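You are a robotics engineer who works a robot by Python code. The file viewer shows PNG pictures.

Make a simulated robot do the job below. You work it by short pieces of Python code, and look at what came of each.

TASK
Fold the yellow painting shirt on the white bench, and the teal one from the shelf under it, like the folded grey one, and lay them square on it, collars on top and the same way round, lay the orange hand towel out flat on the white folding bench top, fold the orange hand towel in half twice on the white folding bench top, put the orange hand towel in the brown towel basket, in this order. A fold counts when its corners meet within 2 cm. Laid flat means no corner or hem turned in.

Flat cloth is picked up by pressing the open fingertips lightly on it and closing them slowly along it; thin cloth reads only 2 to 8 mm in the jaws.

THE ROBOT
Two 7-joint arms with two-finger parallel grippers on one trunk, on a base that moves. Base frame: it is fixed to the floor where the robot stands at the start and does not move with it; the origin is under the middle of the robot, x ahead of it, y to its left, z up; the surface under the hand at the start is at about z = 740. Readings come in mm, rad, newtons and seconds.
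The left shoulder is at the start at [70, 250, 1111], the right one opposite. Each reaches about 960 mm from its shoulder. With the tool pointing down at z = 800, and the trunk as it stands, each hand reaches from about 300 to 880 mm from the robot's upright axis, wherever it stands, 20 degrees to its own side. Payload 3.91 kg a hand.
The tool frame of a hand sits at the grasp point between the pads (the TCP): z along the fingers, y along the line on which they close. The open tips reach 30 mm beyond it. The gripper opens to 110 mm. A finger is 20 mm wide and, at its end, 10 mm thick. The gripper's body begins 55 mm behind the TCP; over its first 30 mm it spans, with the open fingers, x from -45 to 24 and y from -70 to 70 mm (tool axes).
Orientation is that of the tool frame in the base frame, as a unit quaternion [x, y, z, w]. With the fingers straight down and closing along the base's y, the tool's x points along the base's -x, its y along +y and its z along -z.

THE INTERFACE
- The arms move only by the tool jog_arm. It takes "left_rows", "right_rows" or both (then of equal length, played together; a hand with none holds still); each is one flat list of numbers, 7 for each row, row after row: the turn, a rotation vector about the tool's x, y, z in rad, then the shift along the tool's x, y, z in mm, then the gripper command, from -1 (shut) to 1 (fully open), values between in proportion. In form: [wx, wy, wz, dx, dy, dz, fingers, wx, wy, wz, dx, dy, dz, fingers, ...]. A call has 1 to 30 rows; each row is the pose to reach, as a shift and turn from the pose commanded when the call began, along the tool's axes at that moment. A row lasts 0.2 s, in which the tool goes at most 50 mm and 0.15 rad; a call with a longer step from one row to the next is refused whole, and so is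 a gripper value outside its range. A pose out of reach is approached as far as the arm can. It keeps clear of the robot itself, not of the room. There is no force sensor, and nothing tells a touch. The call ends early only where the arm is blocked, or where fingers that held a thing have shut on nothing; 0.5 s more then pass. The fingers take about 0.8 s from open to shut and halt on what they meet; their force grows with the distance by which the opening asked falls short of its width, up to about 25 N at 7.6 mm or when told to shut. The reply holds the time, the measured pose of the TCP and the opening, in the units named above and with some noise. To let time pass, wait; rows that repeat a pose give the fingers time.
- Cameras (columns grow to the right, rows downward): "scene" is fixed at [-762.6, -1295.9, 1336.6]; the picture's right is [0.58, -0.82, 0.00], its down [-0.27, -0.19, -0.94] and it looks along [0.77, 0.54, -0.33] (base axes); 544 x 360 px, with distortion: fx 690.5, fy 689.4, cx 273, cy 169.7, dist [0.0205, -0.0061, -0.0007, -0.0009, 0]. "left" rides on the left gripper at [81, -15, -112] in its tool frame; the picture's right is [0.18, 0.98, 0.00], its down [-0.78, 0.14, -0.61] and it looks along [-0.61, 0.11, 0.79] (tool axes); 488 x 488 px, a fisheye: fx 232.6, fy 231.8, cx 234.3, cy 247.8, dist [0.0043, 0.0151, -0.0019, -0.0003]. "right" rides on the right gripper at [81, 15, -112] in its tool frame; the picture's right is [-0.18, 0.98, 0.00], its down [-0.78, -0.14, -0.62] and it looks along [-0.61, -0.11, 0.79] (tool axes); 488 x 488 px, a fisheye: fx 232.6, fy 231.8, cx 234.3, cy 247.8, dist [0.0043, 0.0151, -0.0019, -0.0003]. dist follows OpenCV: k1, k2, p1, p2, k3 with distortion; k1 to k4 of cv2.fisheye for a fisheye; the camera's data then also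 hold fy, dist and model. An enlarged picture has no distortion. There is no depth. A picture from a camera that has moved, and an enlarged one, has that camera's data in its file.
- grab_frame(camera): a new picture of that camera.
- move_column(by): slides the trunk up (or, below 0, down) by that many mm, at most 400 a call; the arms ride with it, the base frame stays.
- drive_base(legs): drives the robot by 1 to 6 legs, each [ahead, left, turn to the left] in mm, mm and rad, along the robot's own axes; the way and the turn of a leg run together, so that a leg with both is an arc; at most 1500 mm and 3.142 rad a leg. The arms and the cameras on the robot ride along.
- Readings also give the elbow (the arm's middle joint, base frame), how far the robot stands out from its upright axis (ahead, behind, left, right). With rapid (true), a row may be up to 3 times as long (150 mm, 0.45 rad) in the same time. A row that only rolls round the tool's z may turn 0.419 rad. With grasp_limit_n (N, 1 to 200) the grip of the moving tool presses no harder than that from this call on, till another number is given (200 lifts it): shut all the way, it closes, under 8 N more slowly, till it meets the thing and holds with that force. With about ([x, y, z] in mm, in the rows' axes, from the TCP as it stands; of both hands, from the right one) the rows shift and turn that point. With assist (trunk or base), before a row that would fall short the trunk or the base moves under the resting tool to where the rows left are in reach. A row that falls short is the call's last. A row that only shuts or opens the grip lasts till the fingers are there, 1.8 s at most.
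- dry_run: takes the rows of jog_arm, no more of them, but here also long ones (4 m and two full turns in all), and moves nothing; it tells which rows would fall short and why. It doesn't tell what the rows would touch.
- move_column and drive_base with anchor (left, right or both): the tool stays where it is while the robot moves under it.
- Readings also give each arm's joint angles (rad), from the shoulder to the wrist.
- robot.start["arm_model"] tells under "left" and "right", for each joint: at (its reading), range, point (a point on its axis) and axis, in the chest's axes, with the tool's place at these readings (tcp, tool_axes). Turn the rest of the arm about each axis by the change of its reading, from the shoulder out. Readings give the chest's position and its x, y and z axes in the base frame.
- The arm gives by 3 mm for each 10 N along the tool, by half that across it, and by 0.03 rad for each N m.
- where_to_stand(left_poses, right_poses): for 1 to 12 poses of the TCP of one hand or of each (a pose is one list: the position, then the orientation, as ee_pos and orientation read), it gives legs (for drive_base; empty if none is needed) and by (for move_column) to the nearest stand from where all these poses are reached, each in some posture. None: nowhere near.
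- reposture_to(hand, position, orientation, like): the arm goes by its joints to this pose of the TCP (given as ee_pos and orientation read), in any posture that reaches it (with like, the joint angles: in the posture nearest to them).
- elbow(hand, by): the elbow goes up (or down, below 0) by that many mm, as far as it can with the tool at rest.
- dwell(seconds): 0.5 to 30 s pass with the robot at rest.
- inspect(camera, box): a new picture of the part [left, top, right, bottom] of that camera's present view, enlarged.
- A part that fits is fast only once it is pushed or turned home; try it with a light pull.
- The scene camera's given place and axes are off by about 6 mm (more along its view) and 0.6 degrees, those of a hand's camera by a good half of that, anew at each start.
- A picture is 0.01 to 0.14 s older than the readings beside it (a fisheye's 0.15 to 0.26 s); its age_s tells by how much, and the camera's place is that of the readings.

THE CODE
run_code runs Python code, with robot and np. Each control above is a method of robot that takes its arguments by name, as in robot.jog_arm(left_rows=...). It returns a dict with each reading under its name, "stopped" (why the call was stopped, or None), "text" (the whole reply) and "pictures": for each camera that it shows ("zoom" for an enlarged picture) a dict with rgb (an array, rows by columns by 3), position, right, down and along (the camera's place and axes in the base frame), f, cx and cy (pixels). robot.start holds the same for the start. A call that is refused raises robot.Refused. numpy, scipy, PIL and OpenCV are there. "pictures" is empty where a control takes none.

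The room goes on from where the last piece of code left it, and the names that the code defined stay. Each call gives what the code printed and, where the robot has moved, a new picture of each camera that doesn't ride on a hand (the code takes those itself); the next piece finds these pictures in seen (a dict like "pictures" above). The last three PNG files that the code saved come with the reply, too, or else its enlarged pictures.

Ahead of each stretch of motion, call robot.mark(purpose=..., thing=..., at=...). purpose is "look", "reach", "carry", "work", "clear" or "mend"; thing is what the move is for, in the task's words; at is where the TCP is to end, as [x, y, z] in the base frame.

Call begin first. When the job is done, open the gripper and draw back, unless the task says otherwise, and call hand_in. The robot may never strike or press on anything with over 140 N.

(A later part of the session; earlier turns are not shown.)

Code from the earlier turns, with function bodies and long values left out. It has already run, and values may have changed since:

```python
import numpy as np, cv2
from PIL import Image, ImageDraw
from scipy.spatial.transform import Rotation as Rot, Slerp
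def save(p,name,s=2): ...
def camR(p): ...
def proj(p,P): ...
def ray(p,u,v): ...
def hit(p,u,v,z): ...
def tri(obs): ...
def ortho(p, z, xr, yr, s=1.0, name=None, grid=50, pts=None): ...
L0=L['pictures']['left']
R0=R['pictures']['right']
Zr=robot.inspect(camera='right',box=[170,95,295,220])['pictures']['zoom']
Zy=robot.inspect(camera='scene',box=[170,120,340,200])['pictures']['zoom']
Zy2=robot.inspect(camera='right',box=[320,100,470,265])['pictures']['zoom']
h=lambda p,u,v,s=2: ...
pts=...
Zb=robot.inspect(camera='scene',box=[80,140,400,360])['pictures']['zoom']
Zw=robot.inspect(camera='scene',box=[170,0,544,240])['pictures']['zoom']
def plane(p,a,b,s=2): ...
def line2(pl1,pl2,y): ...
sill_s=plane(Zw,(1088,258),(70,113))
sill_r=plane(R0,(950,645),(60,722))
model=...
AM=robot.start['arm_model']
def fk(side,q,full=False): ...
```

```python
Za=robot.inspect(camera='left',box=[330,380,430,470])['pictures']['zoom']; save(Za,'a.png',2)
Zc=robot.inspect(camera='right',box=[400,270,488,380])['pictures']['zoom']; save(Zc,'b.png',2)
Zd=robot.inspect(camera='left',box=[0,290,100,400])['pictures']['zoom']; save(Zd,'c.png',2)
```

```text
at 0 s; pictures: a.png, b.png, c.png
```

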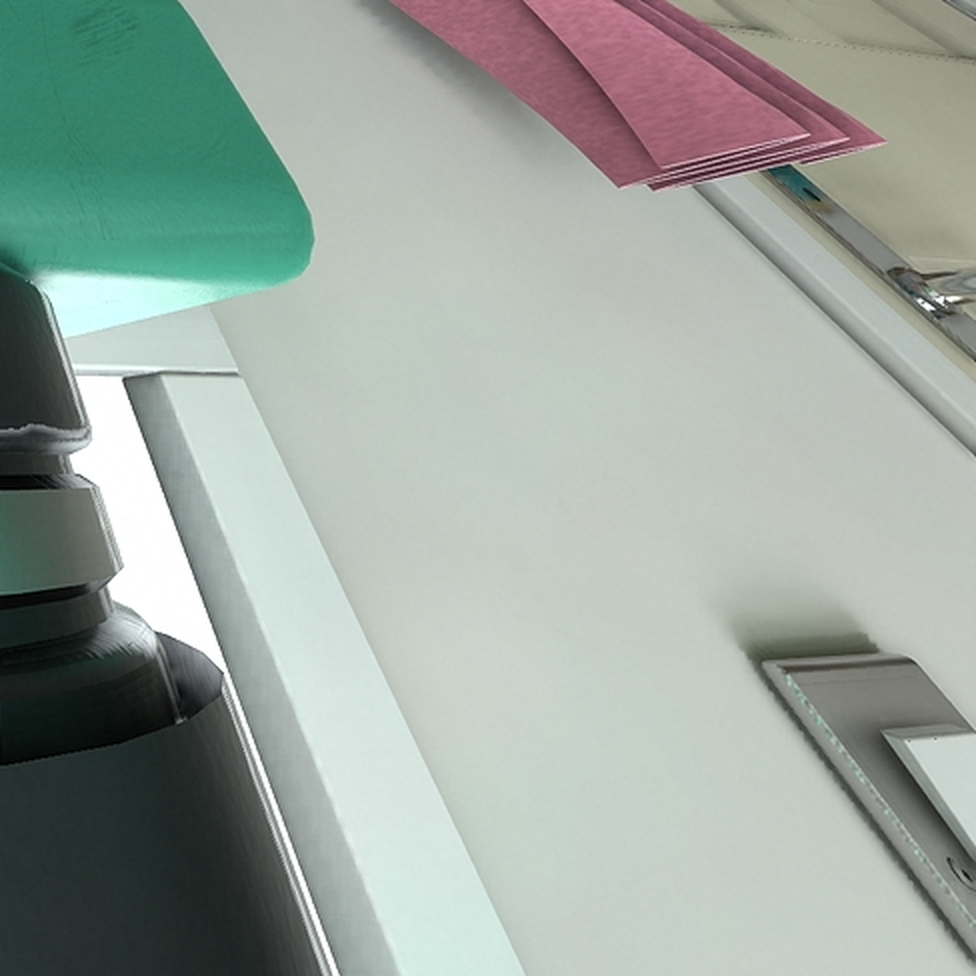

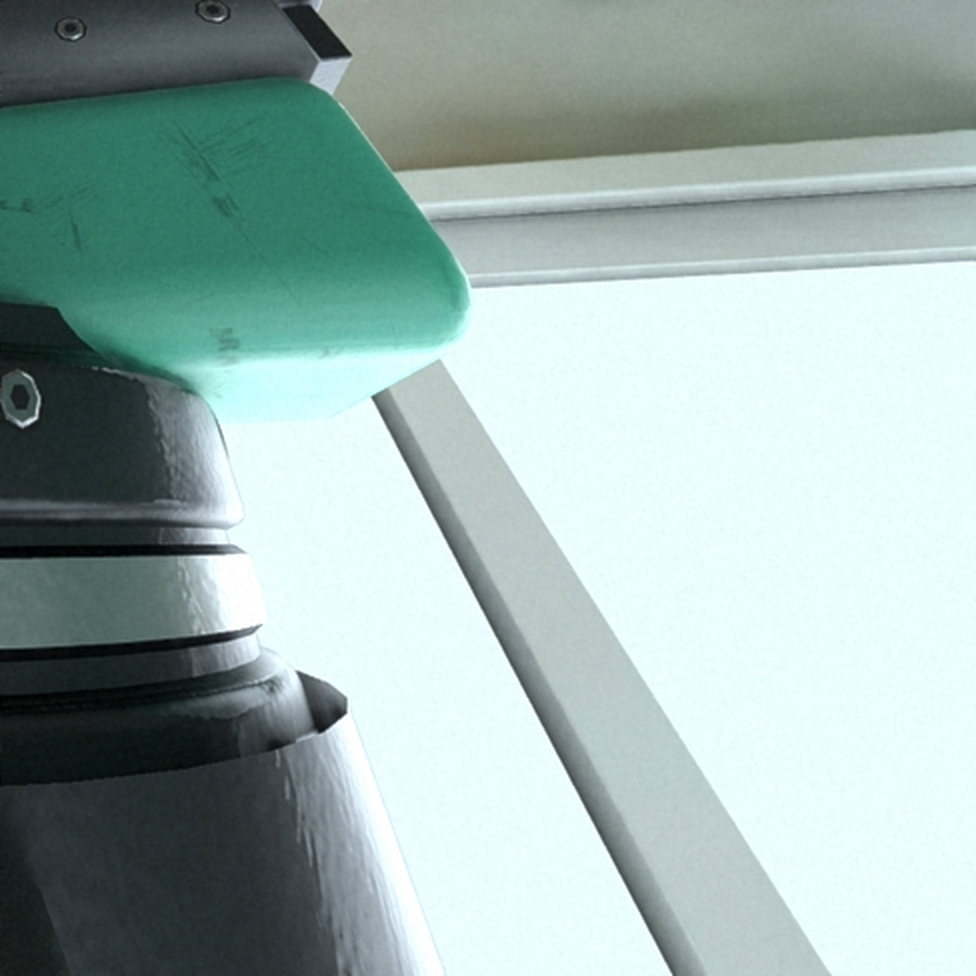

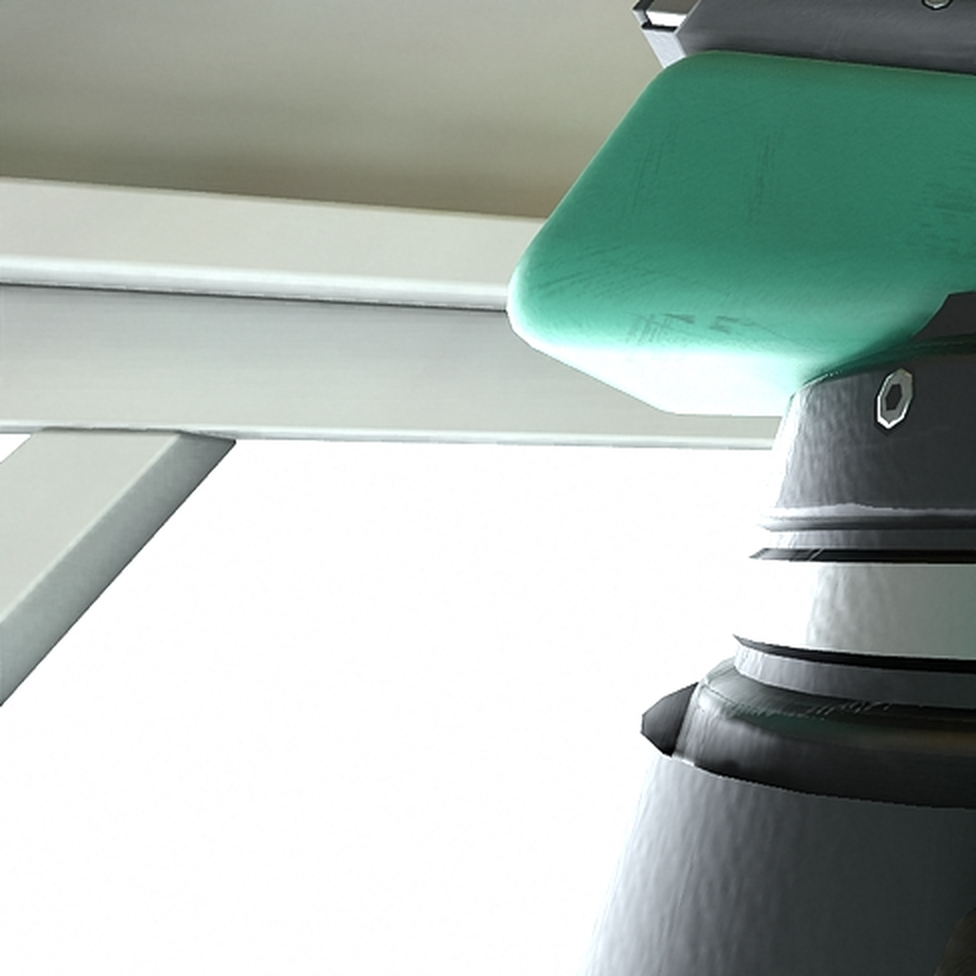

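```python
a=plane(Zc,(400,171),(975,129)); b=plane(Zd,(0,177),(540,219)); c=plane(Zw,(70,140),(1088,283))
for y in (-100,-400): print(line2(a,b,y).round(),line2(b,c,y).round(),line2(a,c,y).round())
motion=r'''
from scipy.interpolate import PchipInterpolator
RD=Rot.from_matrix(np.diag([-1.,1,-1]))
def ori(yaw=0,lx=0,ly=0):
    # yaw in deg about z; (lx,ly): deg by which the wrist leans toward +x,+y from the tips
    return Rot.from_rotvec(np.radians([-ly,lx,0]))*Rot.from_euler('z',yaw,degrees=True)*RD
def tcp_of(tip,R): return np.asarray(tip,float)-R.apply([0,0,30.])
def tip_of(p,R): return np.asarray(p,float)+R.apply([0,0,30.])
def sync(r,sides=('left','right')):
    for s in sides: CMD[s]=[np.array(r[s+'_ee_pos'],float),Rot.from_quat(r[s+'_orientation']),CMD[s][2] if s in CMD else r[s+'_grip_width']]
def cur(s): return (tip_of(CMD[s][0],CMD[s][1]),CMD[s][1],CMD[s][2])
def traj(s,keys,start=None):
    # keys: (n rows from the last key, tip, R, width); None keeps the last value
    last=list(start if start is not None else cur(s)); T=[0]; K=[last]
    for k in keys:
        last=[last[i] if k[i+1] is None else k[i+1] for i in range(3)]; T.append(T[-1]+k[0]); K.append(last)
    T=np.array(T,float); t=np.arange(1,T[-1]+1)
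    P=np.array([np.asarray(k[0],float) for k in K])
    Tp=np.r_[-1,T,T[-1]+1]; Pi=PchipInterpolator(Tp,np.vstack([P[0],P,P[-1]]))(t)
    Ri=Slerp(T,Rot.concatenate([k[1] for k in K]))(t)
    W=np.interp(t,T,[k[2] for k in K])
    return [(Pi[i],Ri[i],W[i]) for i in range(len(t))]
def rows_of(s,path):
    p0,R0_,_=CMD[s]; out=[]
    for tip,R,w in path:
        out+=list((R0_.inv()*R).as_rotvec())+list(R0_.inv().apply(tcp_of(tip,R)-p0))+[float(np.clip(w/55-1,-1,1))]
    return [float(x) for x in out]
def steps(s,path):
    pp=[CMD[s][0]]+[tcp_of(a,b) for a,b,c in path]; rr=[CMD[s][1]]+[b for a,b,c in path]
    return max(np.linalg.norm(pp[i+1]-pp[i]) for i in range(len(path))),max((rr[i].inv()*rr[i+1]).magnitude() for i in range(len(path)))
def pad(paths):
    paths={s:list(p) for s,p in paths.items() if p}; n=max(len(p) for p in paths.values())
    return {s:p+[p[-1]]*(n-len(p)) for s,p in paths.items()},n
def dry(left=None,right=None):
    paths,n=pad({'left':left,'right':right})
    print('rows',n,{s:np.round(steps(s,p),3).tolist() for s,p in paths.items()})
    idx=np.unique(np.linspace(0,n-1,min(n,30)).round().astype(int))
    try:
        r=robot.dry_run(**{s+'_rows':rows_of(s,[p[i] for i in idx]) for s,p in paths.items()}); print(r['text']); return r
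    except robot.Refused as e: print('refused',e)
def rep(r):
    for s in ('left','right'):
        R=Rot.from_quat(r[s+'_orientation']); t=tip_of(r[s+'_ee_pos'],R)
        print(s,'tip',t.round(1),'err',(t-cur(s)[0]).round(1),'rot err %.3f'%(CMD[s][1].inv()*R).magnitude(),'w',r[s+'_grip_width'],'q',np.round(r[s+'_joint angles'],2),'elb',np.round(r[s+'_elbow']))
    print('t',r['time'],'base',r['robot x, y, heading'],'chest',r['chest position'],'stopped',r['stopped'])
def play(left=None,right=None,quiet=False,**kw):
    global LAST
    paths,n=pad({'left':left,'right':right})
    lim=(150,0.45) if kw.get('rapid') else (50,0.15)
    for s,p in paths.items():
        st=steps(s,p); assert st[0]<=lim[0] and st[1]<=(lim[1] if not kw.get('roll') else 0.419),(s,st)
    kw.pop('roll',None)
    nch=int(np.ceil(n/30)); cuts=kw.pop('cuts',None) or [int(round(n*i/nch)) for i in range(nch+1)]
    for a,b in zip(cuts[:-1],cuts[1:]):
        r=robot.jog_arm(**{s+'_rows':rows_of(s,p[a:b]) for s,p in paths.items()},**kw); LAST=r
        for s,p in paths.items():
            tip,R,w=p[b-1]; CMD[s]=[tcp_of(tip,R),R,w]
        bad=[s for s in paths if np.linalg.norm(np.array(r[s+'_ee_pos'])-CMD[s][0])>12]
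        if r['stopped'] or bad:
            print('STOP at chunk',a,b,bad); print(r['text']); rep(r); sync(r,list(paths)); return None
    if not quiet: rep(r)
    return r
def grab(c): return robot.grab_frame(camera=c)['pictures'][c]
def zoom(c,box): return robot.inspect(camera=c,box=[int(round(x)) for x in box])['pictures']['zoom']
def drive(legs,**kw):
    global LAST
    r=robot.drive_base(legs=legs,**kw); LAST=r; sync(r); rep(r); return r
def column(by,**kw):
    global LAST
    r=robot.move_column(by=by,**kw); LAST=r; sync(r); rep(r); return r
'''
CMD={}; exec(motion); sync(robot.start); LAST=robot.start
for s,p in (('left',L0),('right',R0)):
    Z=zoom(s,[120,170,360,290]); I=Image.fromarray(Z['rgb']).resize((Z['rgb'].shape[1]*2,Z['rgb'].shape[0]*2),Image.LANCZOS); D=ImageDraw.Draw(I)
    for x in (-10,10):
        for y in (-65,-55,55,65):
            u,v=(proj(Z,CMD[s][0]+CMD[s][1].apply([x,y,30]))+0.5)*2-0.5; D.ellipse([u-2,v-2,u+2,v+2],fill=(255,0,0))
    I.save(s+'.png')
```

```text
[ 730. -100. 1019.] [ 882. -100.  974.] [ 778. -100.  998.]
[ 739. -400. 1012.] [ 863. -400.  975.] [ 779. -400.  995.]
at 0 s; pictures: left.png, right.png
```

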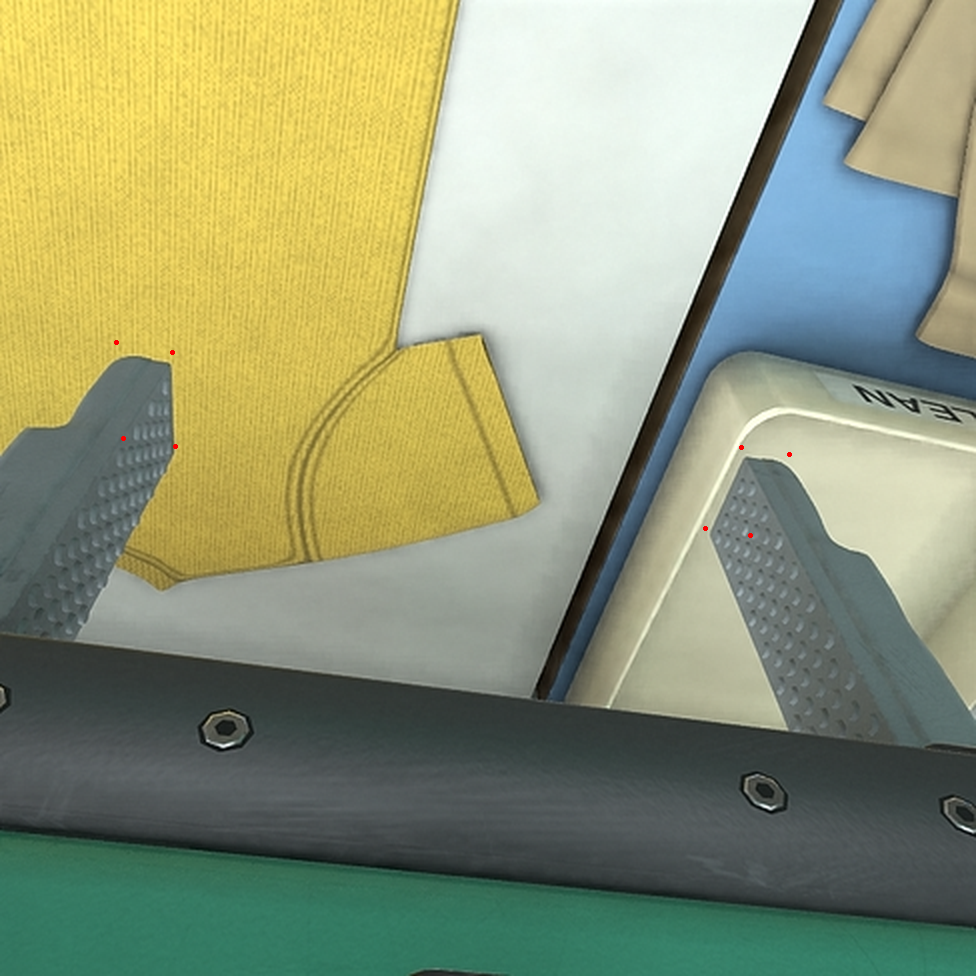

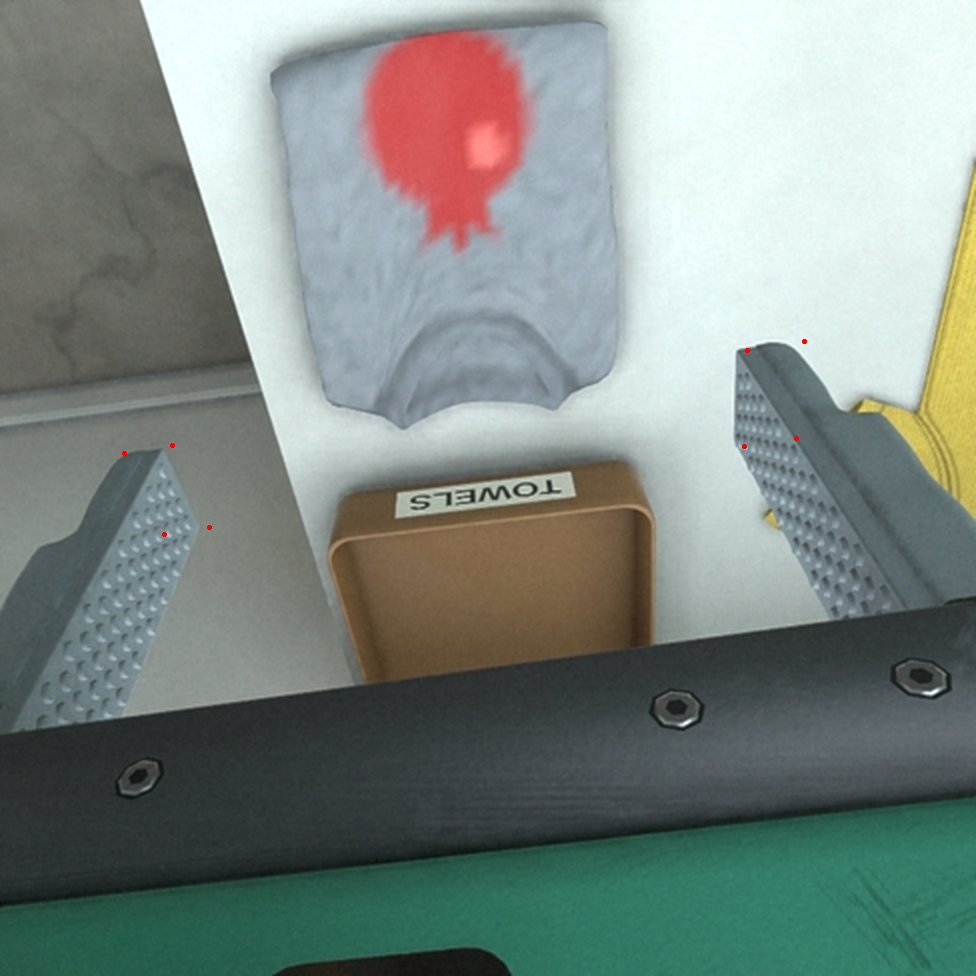

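```python
robot.mark(purpose='reach',thing='yellow painting shirt',at=[686,24,805])
r=drive([[0,-240,0]],anchor='left')
pl=traj('left',[(9,[686,24,775],ori(-2.5),46)])
pr=traj('right',[(10,[395,-330,930],ori(-2.5),70),(9,[403,-52,775],ori(-2.5),46)])
dry(pl,pr)
```

```text
left tip [543.9 -27.  956.2] err [0. 0. 0.] rot err 0.000 w 110.1 q [ 1.6   0.82 -1.42  1.91  1.64 -1.73  1.1 ] elb [ 357.  290. 1120.]
right tip [ 394.1 -842.1 1053.7] err [0. 0. 0.] rot err 0.000 w 110.1 q [ 0.46  1.96 -0.34  1.82  1.95 -1.62  0.11] elb [  21. -861. 1249.]
t 5.3 base [2.7, -240.5, -0.001] chest [3.1, -241.0, 1109.0] stopped None
rows 19 {'left': [39.143, 0.006], 'right': [70.437, 0.004]}
right hand would fall short: row 10, 11, 12, 13, 14, 15, 16, 17, 18, 19 (row 10: joint 1, 2 at its end (1 is at the shoulder); short by 5.0 mm and 0.0 rad; another posture of the arm reaches the last pose; with assist the robot looks for a place from which the rows are in reach)
at 5 s; pictures: scene
```

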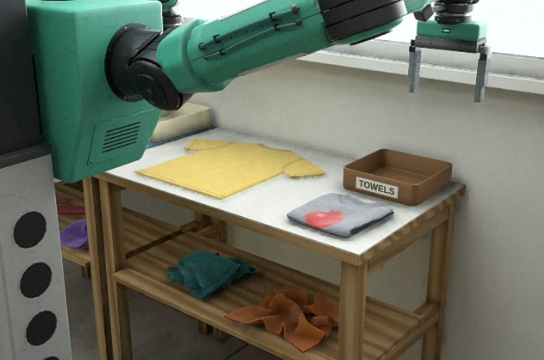

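```python
ikc=r'''
from scipy.optimize import least_squares
def chest_of(r=None):
    r=r or LAST; return np.array(r['chest position']),np.array(r['chest axes']).T
def chest_at(x,y,hd=0,z=1110): return np.array([x,y,z],float),Rot.from_euler('z',hd).as_matrix()
def ik(s,tip,R,q0,ch=None,wq=0.02,ez=None,margin=0.05):
    c,A=ch or chest_of(); P=A.T@(tcp_of(tip,R)-c); T=A.T@R.as_matrix(); rg=np.array(AM[s]['range']); lo=rg[:,0]+margin; hi=rg[:,1]-margin
    q0=np.clip(np.array(q0,float),lo+1e-3,hi-1e-3)
    def f(q):
        p,t,pts,ax=fk(s,q,True)
        e=[(p-P)/10,Rot.from_matrix(t@T.T).as_rotvec()*20,wq*(q-q0)]
        if ez is not None: e.append([(pts[3][2]+c[2]-ez)/300])
        return np.concatenate(e)
    o=least_squares(f,q0,bounds=(lo,hi)); p,t,pts,ax=fk(s,o.x,True)
    return o.x,np.linalg.norm(p-P),np.linalg.norm(o.fun[3:6])/20,pts@A.T+c
def ikpath(s,path,q0,ch=None,every=1,**kw):
    q=q0
    for i,(tip,R,w) in enumerate(path):
        q,e,er,pts=ik(s,tip,R,q,ch,**kw)
        if i%every==0 or i==len(path)-1 or e>2: print(i,np.round(tip),q.round(2),'e %.1f %.3f'%(e,er),'elb',pts[3].round(),'wr',pts[5].round())
    return q
'''
exec(ikc)
for ez in (1000,1050,1100,1150):
    for tip in ([403,-52,775],[397,-160,745],[392,-335,735],[400,-400,950]):
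        q,e,er,pts=ik('right',tip,ori(-2.5),[1.6,0.4,1.45,1.66,-1.62,-1.7,-1.41],ez=ez); print(ez,tip,q.round(2),round(e,1),pts[3].round())
```

```text
1000 [403, -52, 775] [ 1.21 -0.35  2.52  0.08 -1.94 -1.85  0.32] 248.6 [ 419. -363.  960.]
1000 [397, -160, 745] [ 1.17 -0.35  2.52  0.08 -2.17 -1.91  0.35] 215.3 [ 414. -363.  948.]
1000 [392, -335, 735] [ 1.85 -0.35  2.52  2.19 -1.42 -1.34 -1.72] 158.4 [ 439. -362. 1198.]
1000 [400, -400, 950] [ 2.57 -0.35  2.52  2.38 -1.94 -1.17 -1.37] 112.5 [ 290. -362. 1419.]
1050 [403, -52, 775] [ 1.21 -0.35  2.52  0.08 -1.94 -1.85  0.32] 248.6 [ 419. -363.  960.]
1050 [397, -160, 745] [ 1.18 -0.35  2.52  0.08 -2.17 -1.91  0.35] 215.3 [ 414. -363.  948.]
1050 [392, -335, 735] [ 1.85 -0.35  2.52  2.19 -1.42 -1.34 -1.72] 158.4 [ 439. -362. 1198.]
1050 [400, -400, 950] [ 2.57 -0.35  2.52  2.38 -1.94 -1.17 -1.37] 112.5 [ 290. -362. 1419.]
1100 [403, -52, 775] [ 1.21 -0.35  2.52  0.08 -1.94 -1.85  0.32] 248.6 [ 419. -363.  960.]
1100 [397, -160, 745] [ 1.18 -0.35  2.52  0.08 -2.17 -1.91  0.35] 215.3 [ 414. -363.  948.]
1100 [392, -335, 735] [ 1.85 -0.35  2.52  2.19 -1.42 -1.34 -1.72] 158.4 [ 439. -362. 1198.]
1100 [400, -400, 950] [ 2.57 -0.35  2.52  2.38 -1.94 -1.17 -1.37] 112.5 [ 290. -362. 1419.]
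1150 [403, -52, 775] [ 1.21 -0.35  2.52  0.08 -1.94 -1.85  0.32] 248.6 [ 419. -363.  960.]
1150 [397, -160, 745] [ 1.18 -0.35  2.52  0.08 -2.17 -1.91  0.35] 215.3 [ 414. -363.  948.]
1150 [392, -335, 735] [ 1.85 -0.35  2.52  2.19 -1.42 -1.34 -1.72] 158.4 [ 439. -362. 1198.]
1150 [400, -400, 950] [ 2.57 -0.35  2.52  2.38 -1.94 -1.17 -1.37] 112.5 [ 290. -362. 1419.]
at 5 s; pictures: none, as the robot has not moved
```

```python
def fams(s,tip,R,ch=None,n=40,ez=None,seed=0):
    rng=np.random.default_rng(seed); rg=np.array(AM[s]['range']); out=[]
    for i in range(n):
        q0=rng.uniform(rg[:,0],rg[:,1]); q,e,er,pts=ik(s,tip,R,q0,ch,wq=0.003,ez=ez)
        if e<1 and er<0.01 and not any(np.abs(q-o[0]).max()<0.35 for o in out): out.append((q,pts))
    for q,pts in sorted(out,key=lambda o:o[0][0]): print(q.round(2),'elb',pts[3].round())
    return out
o=fams('right',[403,-52,775],ori(-2.5)); print()
o=fams('right',[400,-400,900],ori(-2.5),ez=1080)
```

```text
[ 1.08 -0.14 -1.42  1.62  1.08 -1.78  1.7 ] elb [ 418. -416.  926.]
[ 1.31 -0.13 -1.63  1.62 -1.83  1.55 -1.35] elb [ 450. -419. 1007.]
[ 1.53 -0.16 -1.83  1.62  1.52 -1.32  1.83] elb [ 461. -406. 1089.]
[ 1.71 -0.23 -1.99  1.62 -1.44  1.11 -1.32] elb [ 453. -382. 1156.]
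[ 1.94 -0.35 -2.19  1.62  2.   -0.85  1.73] elb [ 419. -336. 1232.]

[-1.1   2.4   1.09  2.33 -1.42  1.23 -1.62] elb [ 347. -747. 1240.]
[-1.1   2.4   1.09  2.33  1.72 -1.23  1.52] elb [ 347. -747. 1240.]
[ 1.45  0.81 -1.4   2.33  1.57 -1.68  1.55] elb [ 357. -766. 1078.]
[ 1.45  0.81 -1.4   2.33 -1.58  1.68 -1.59] elb [ 357. -766. 1078.]
at 5 s; pictures: none, as the robot has not moved
```

```python
def repost(s,tip,R,like=None):
    global LAST
    kw={} if like is None else {'like':[float(x) for x in like]}
    r=robot.reposture_to(hand=s,position=[float(x) for x in tcp_of(tip,R)],orientation=[float(x) for x in R.as_quat()],**kw)
    LAST=r; CMD[s]=[tcp_of(tip,R),R,CMD[s][2]]; rep(r); return r
robot.mark(purpose='reach',thing='yellow painting shirt',at=[403,-52,805])
q,e,er,pts=ik('right',[400,-170,870],ori(-2.5),[1.5,0.1,-1.7,1.9,1.5,-1.4,1.7],ez=1090); print(q,e)
r=repost('right',[400,-170,870],ori(-2.5),q)
pl=traj('left',[(9,[686,24,778],ori(-2.5),46)])
pr=traj('right',[(9,[403,-52,778],ori(-2.5),46)])
d=dry(pl,pr)
if 'short' not in d['text']:
    play(pl,pr)
    L1=grab('left'); R1=grab('right'); save(L1,'l.png'); save(R1,'r.png')
```

```text
[ 1.51745462  0.16320318 -1.57557545  1.97030416  1.51728233 -1.57823625
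  1.85002039] 4.161485956445048e-05
left tip [544.1 -24.7 955.8] err [ 0.2  2.2 -0.4] rot err 0.002 w 110.1 q [ 1.6   0.82 -1.42  1.92  1.64 -1.73  1.11] elb [ 357.  290. 1120.]
right tip [ 399.7 -169.8  869.7] err [-0.3  0.2 -0.3] rot err 0.003 w 110.1 q [ 1.5   0.16 -1.56  1.98  1.51 -1.6   1.86] elb [ 467. -535. 1082.]
t 10.6 base [2.7, -240.3, -0.001] chest [4.4, -238.0, 1108.9] stopped None
rows 9 {'left': [38.762, 0.006], 'right': [24.84, 0.0]}
every row is in reach
left tip [685.7  24.6 778.5] err [-0.3  0.6  0.5] rot err 0.007 w 45.9 q [ 1.37  0.68 -1.53  1.38  1.42 -1.46  0.67] elb [ 388.  246. 1046.]
right tip [403.2 -52.3 777.9] err [ 0.2 -0.3 -0.1] rot err 0.003 w 45.9 q [ 1.37 -0.13 -1.68  1.63  1.36 -1.51  1.82] elb [ 456. -419. 1028.]
t 13.5 base [2.7, -240.4, -0.001] chest [4.6, -237.4, 1109.5] stopped None
at 13 s; pictures: scene, l.png, r.png
```

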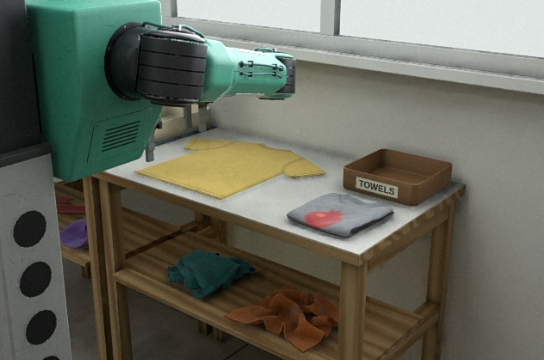

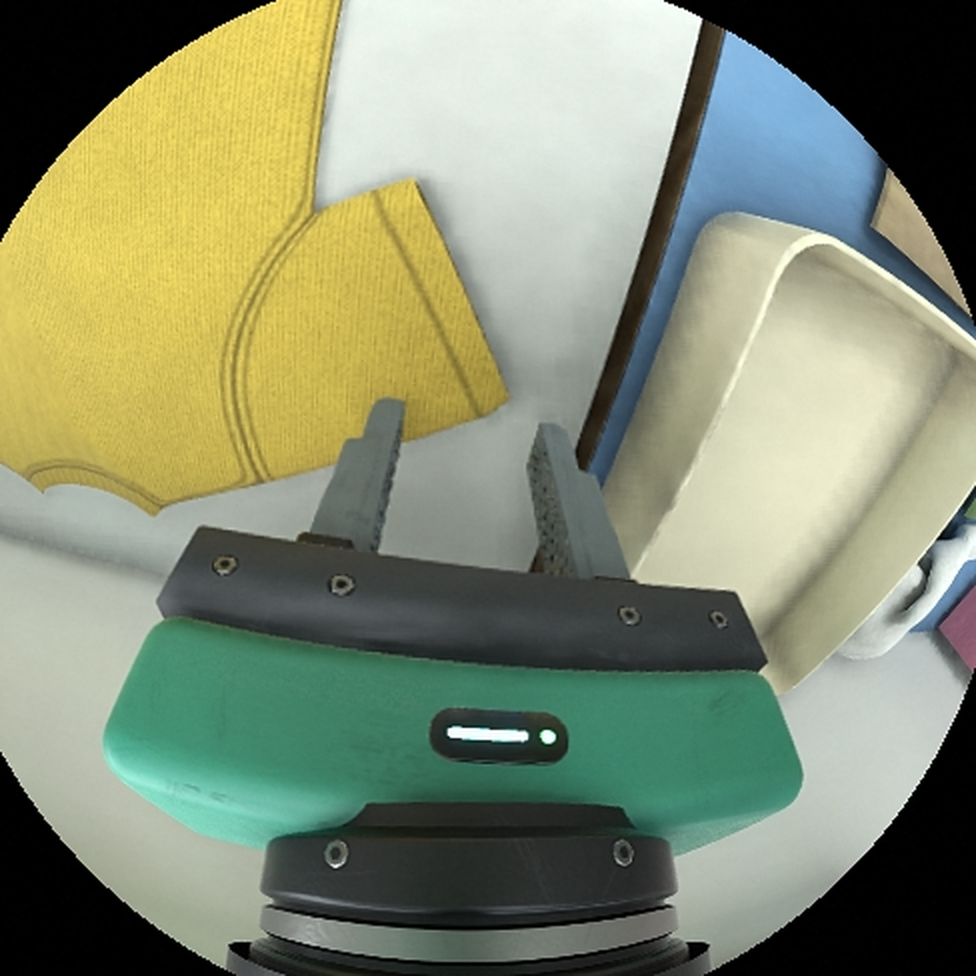

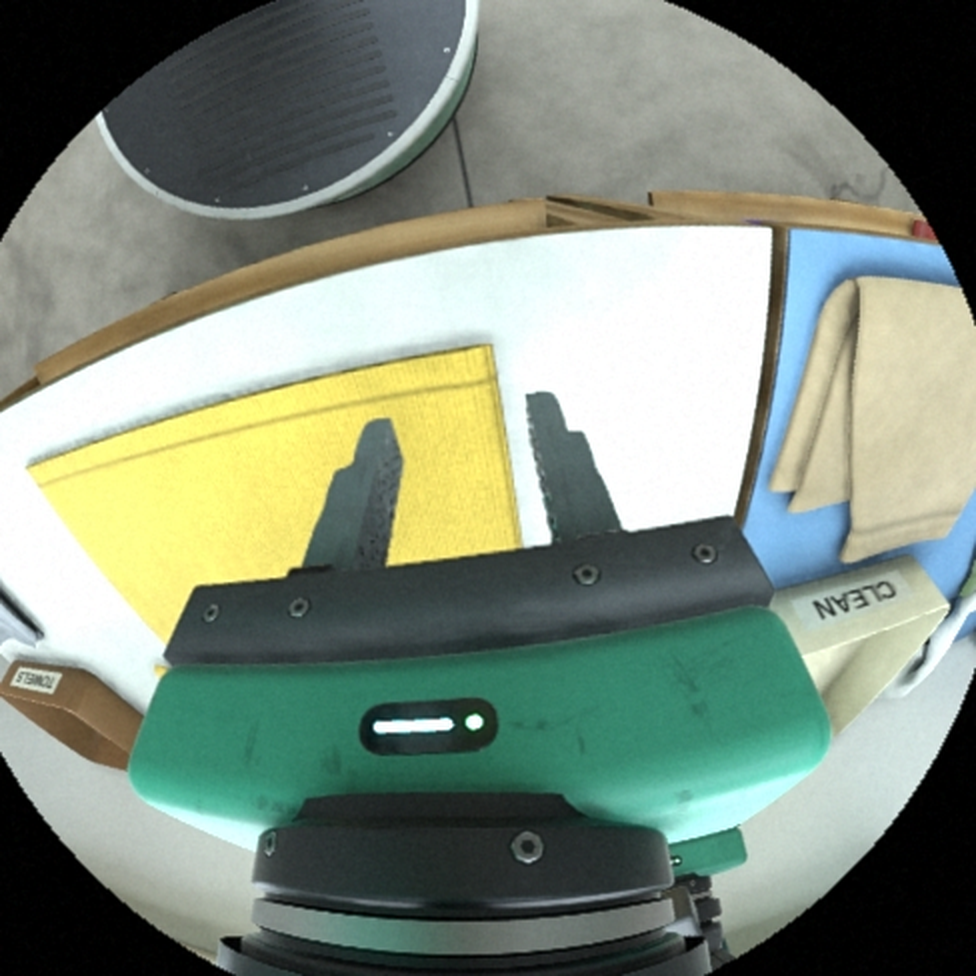

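```python
pts2={'hemL':[h(L0,498,91),h(R1,492,345)],'hemR':[h(R1,26,467),h(Zy2,345,604)],
'slvLtop':[h(L0,511,463),h(L1,509,400)],'slvLbot':[h(L0,479,371),h(L1,414,178)],'pitL':[h(L0,434,377),h(L1,314,214)],'neckL':[h(L0,308,509),h(L1,156,516)],
'benchFL':[h(L0,679,99),h(R1,773,226)]}
for k,o in pts2.items():
    X,e=tri(o); print(k,X.round(1),e,[hit(*q,738)[:2].round(0) for q in o])
ortho(L1,738,(560,820),(-280,100),2.5,'ol.png',grid=20); ortho(R1,738,(320,560),(-360,100),2.2,'or.png',grid=20)
```

```text
hemL [387.4 -37.  740.7] [1.8, 1.8] [array([387., -35.]), array([388., -39.])]
hemR [ 372.1 -343.2  740.8] [0.7, 0.7] [array([ 374., -348.]), array([ 372., -342.])]
slvLtop [686.   40.4 749.9] [1.0, 1.0] [array([694.,  42.]), array([691.,  43.])]
slvLbot [603.5  -6.1 750.6] [0.5, 0.5] [array([609.,  -5.]), array([603.,  -7.])]
pitL [618.4 -41.5 744.7] [0.5, 0.5] [array([621., -41.]), array([619., -44.])]
neckL [ 783.8 -150.3  742.7] [0.2, 0.2] [array([ 788., -151.]), array([ 789., -155.])]
benchFL [351.3  92.6 734.5] [1.9, 1.9] [array([351.,  93.]), array([352.,  88.])]
at 13 s; pictures: ol.png, or.png
```

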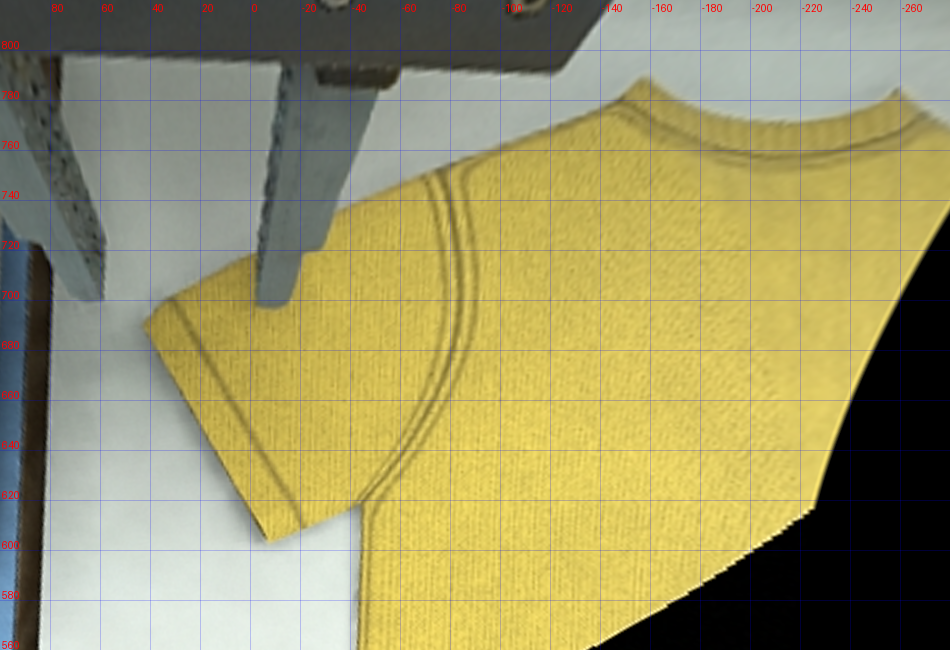

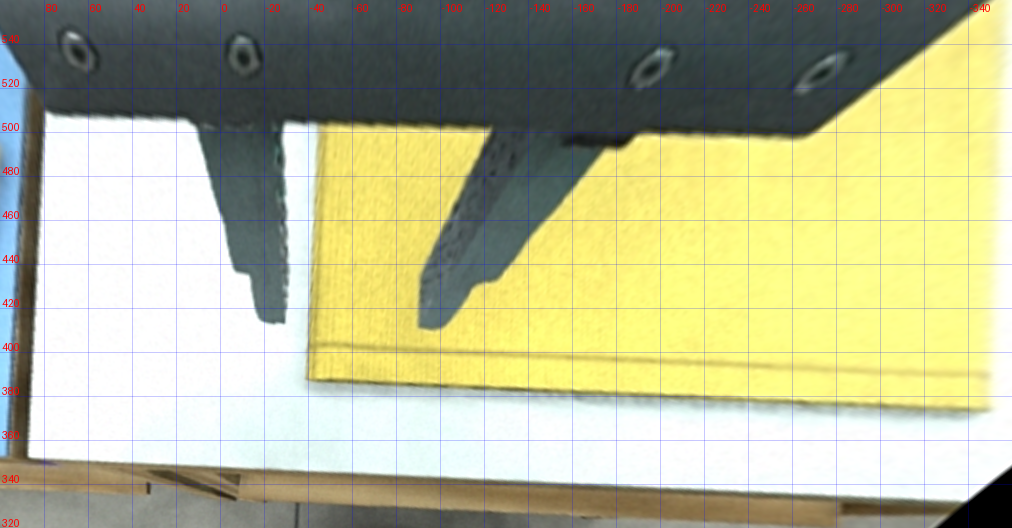

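```python
robot.mark(purpose='reach',thing='yellow painting shirt',at=[682,25,767])
pl=traj('left',[(3,[682,25,748],None,None),(3,[682,25,737],None,None)])
pr=traj('right',[(3,[403,-54,748],None,None),(3,[403,-54,737],None,None)])
play(pl,pr)
save(zoom('left',[160,150,320,290]),'l.png'); save(zoom('right',[160,150,320,290]),'r.png')
```

```text
left tip [681.8  25.9 744.6] err [-0.2  0.9  7.6] rot err 0.008 w 45.6 q [ 1.31  0.67 -1.53  1.36  1.4  -1.4   0.65] elb [ 385.  244. 1028.]
right tip [402.7 -53.6 744.2] err [-0.3  0.4  7.2] rot err 0.008 w 46.2 q [ 1.33 -0.13 -1.73  1.6   1.33 -1.46  1.81] elb [ 452. -416. 1014.]
t 14.9 base [2.7, -240.3, -0.001] chest [2.2, -238.4, 1110.1] stopped None
at 15 s; pictures: scene, l.png, r.png
```

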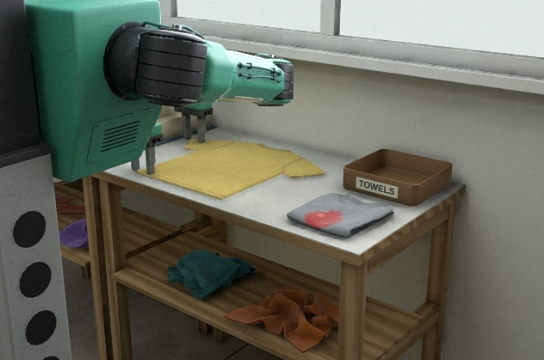

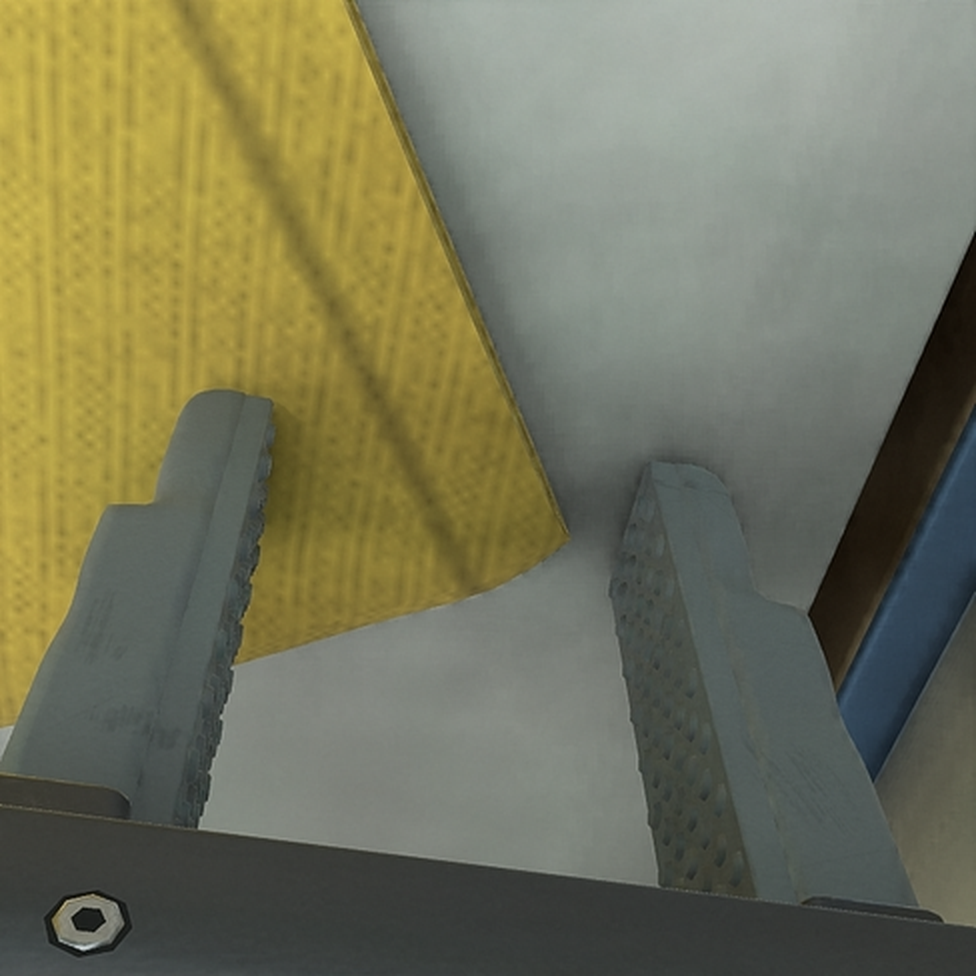

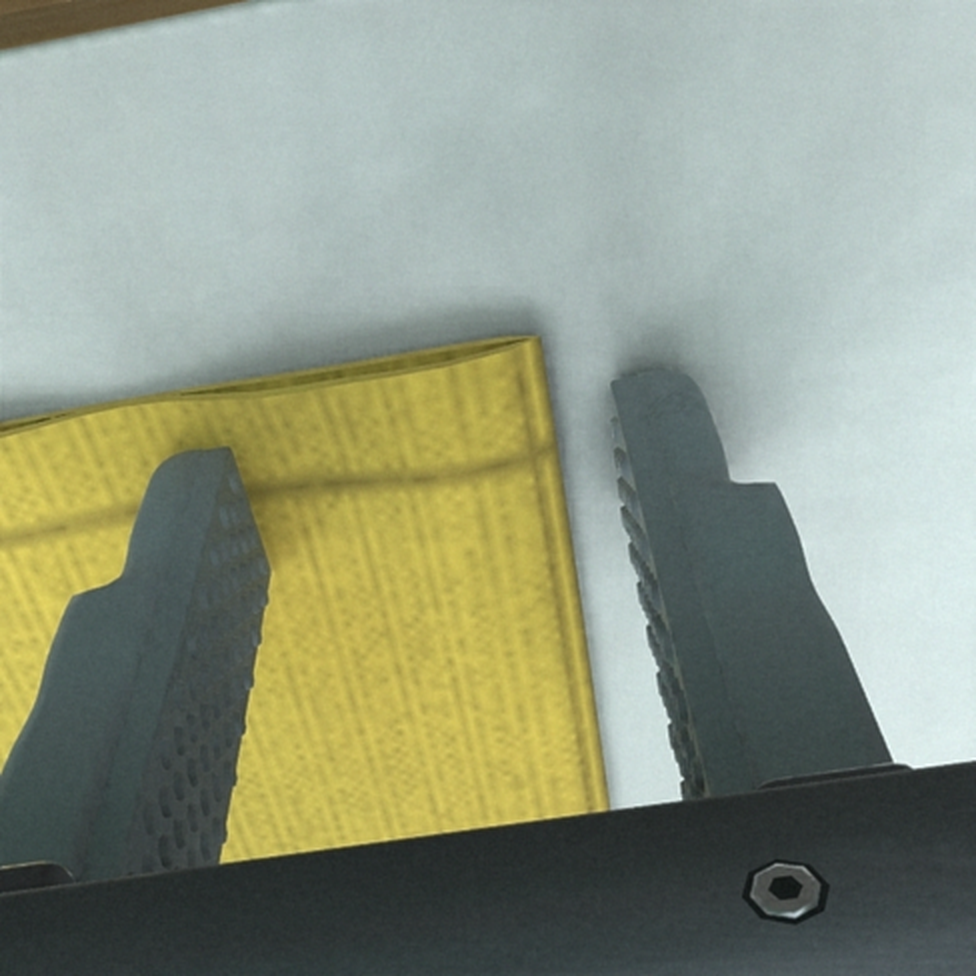

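```python
robot.mark(purpose='work',thing='yellow painting shirt',at=[682,9,772])
pl=traj('left',[(1,[682,25,741.5],None,46),(6,[681.3,9,741.5],None,10),(1,None,None,0),(2,None,None,0)])
pr=traj('right',[(1,[403,-54,741.5],None,46),(6,[402.3,-70,741.5],None,10),(1,None,None,0),(2,None,None,0)])
play(pl,pr)
save(zoom('left',[140,130,340,300]),'l.png'); save(zoom('right',[140,130,340,300]),'r.png'); save(zoom('scene',[110,100,270,205]),'s.png')
```

```text
left tip [681.2   9.7 744.9] err [-0.1  0.7  3.4] rot err 0.003 w 3.6 q [ 1.33  0.65 -1.56  1.36  1.41 -1.4   0.68] elb [ 392.  236. 1031.]
right tip [402.4 -69.8 744.6] err [0.1 0.2 3.1] rot err 0.003 w 3.6 q [ 1.33 -0.09 -1.73  1.66  1.32 -1.46  1.82] elb [ 455. -434. 1013.]
t 17.8 base [2.7, -240.4, -0.001] chest [4.0, -237.9, 1108.6] stopped None
at 18 s; pictures: scene, l.png, r.png, s.png
```

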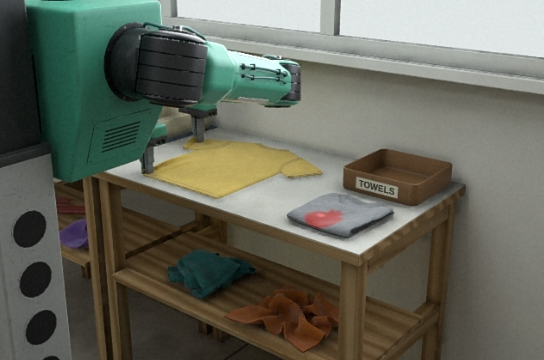

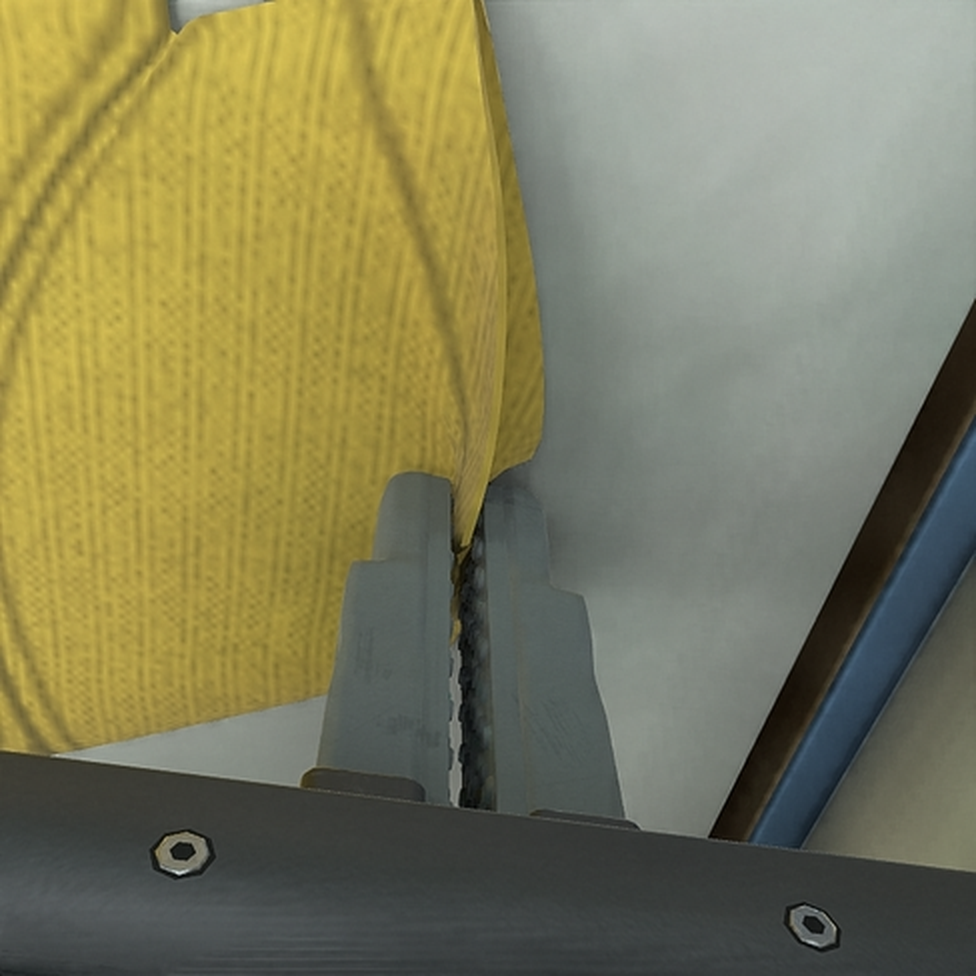

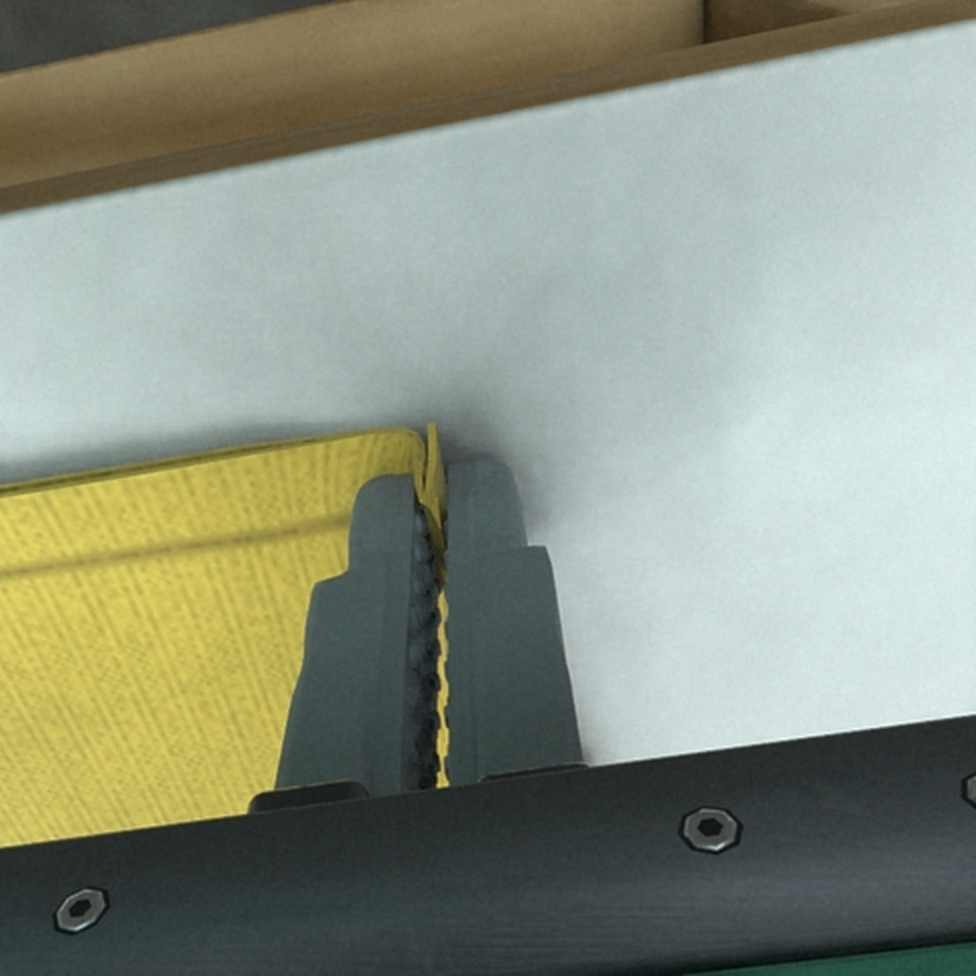

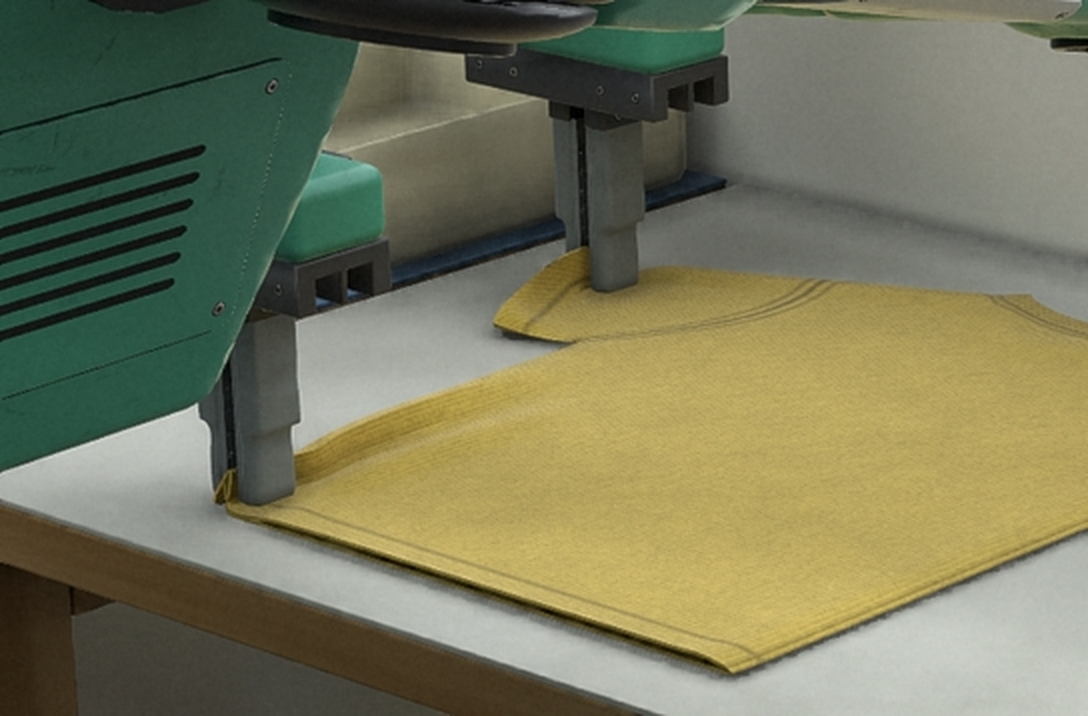

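```python
class Fr:
    def __init__(s,o,deg): s.o=np.array(o,float); s.deg=deg; a=np.radians(deg); s.M=np.array([[np.cos(a),-np.sin(a)],[np.sin(a),np.cos(a)]])
    def w(s,u,v,z): return np.r_[s.o+s.M@[u,v],z]
    def uv(s,p): return s.M.T@(np.array(p[:2])-s.o)
def ease(n): t=np.arange(1,n+1)/n; return 0.5*t+0.5*(0.5-0.5*np.cos(np.pi*t))
def arc(s,end,hgt,Rend,n,start=None,w=0):
    p0,Ra,_=start or cur(s); end=np.array(end,float); sl=Slerp([0,1],Rot.concatenate([Ra,Rend])); out=[]
    for t in ease(n):
        th=np.pi*t; k=(1-np.cos(th))/2; p=p0+(end-p0)*k; p[2]+=hgt*np.sin(th); out.append((p,sl(t),w))
    return out
Y=Fr([380,-190.5],-2.5)
print(Y.uv(cur('left')[0]),Y.uv(cur('right')[0]))
Rl=ori(-2.5,-1.5,-33)
pl=arc('left',Y.w(292,-34,760),95,Rl,16); pr=arc('right',Y.w(17,53,759),24,Rl,16)
d=dry(pl,pr)
if 'short' not in d['text']:
    robot.mark(purpose='work',thing='yellow painting shirt',at=list(tcp_of(pl[-1][0],Rl)))
    play(pl,pr)
    L2=grab('left'); R2=grab('right'); save(L2,'l.png'); save(R2,'r.png'); save(zoom('scene',[120,105,330,215]),'s.png')
```

```text
[292.31116138 212.45264162] [ 17.02263916 121.35802304]
rows 16 {'left': [32.366, 0.046], 'right': [10.168, 0.046]}
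every row is in reach
left tip [ 670.1 -238.1  761.9] err [-0.1 -0.9  1.9] rot err 0.004 w 3.6 q [ 1.41 -0.13 -1.79  0.89  1.26 -1.8   1.  ] elb [ 459.  -60. 1043.]
right tip [ 398.8 -138.3  758.6] err [-0.5  0.  -0.4] rot err 0.002 w 3.6 q [ 1.17  0.4  -1.64  2.07  1.02 -0.99  1.77] elb [ 415. -627.  960.]
t 22.3 base [2.7, -240.4, -0.001] chest [4.7, -239.9, 1108.9] stopped None
at 22 s; pictures: scene, l.png, r.png, s.png
```

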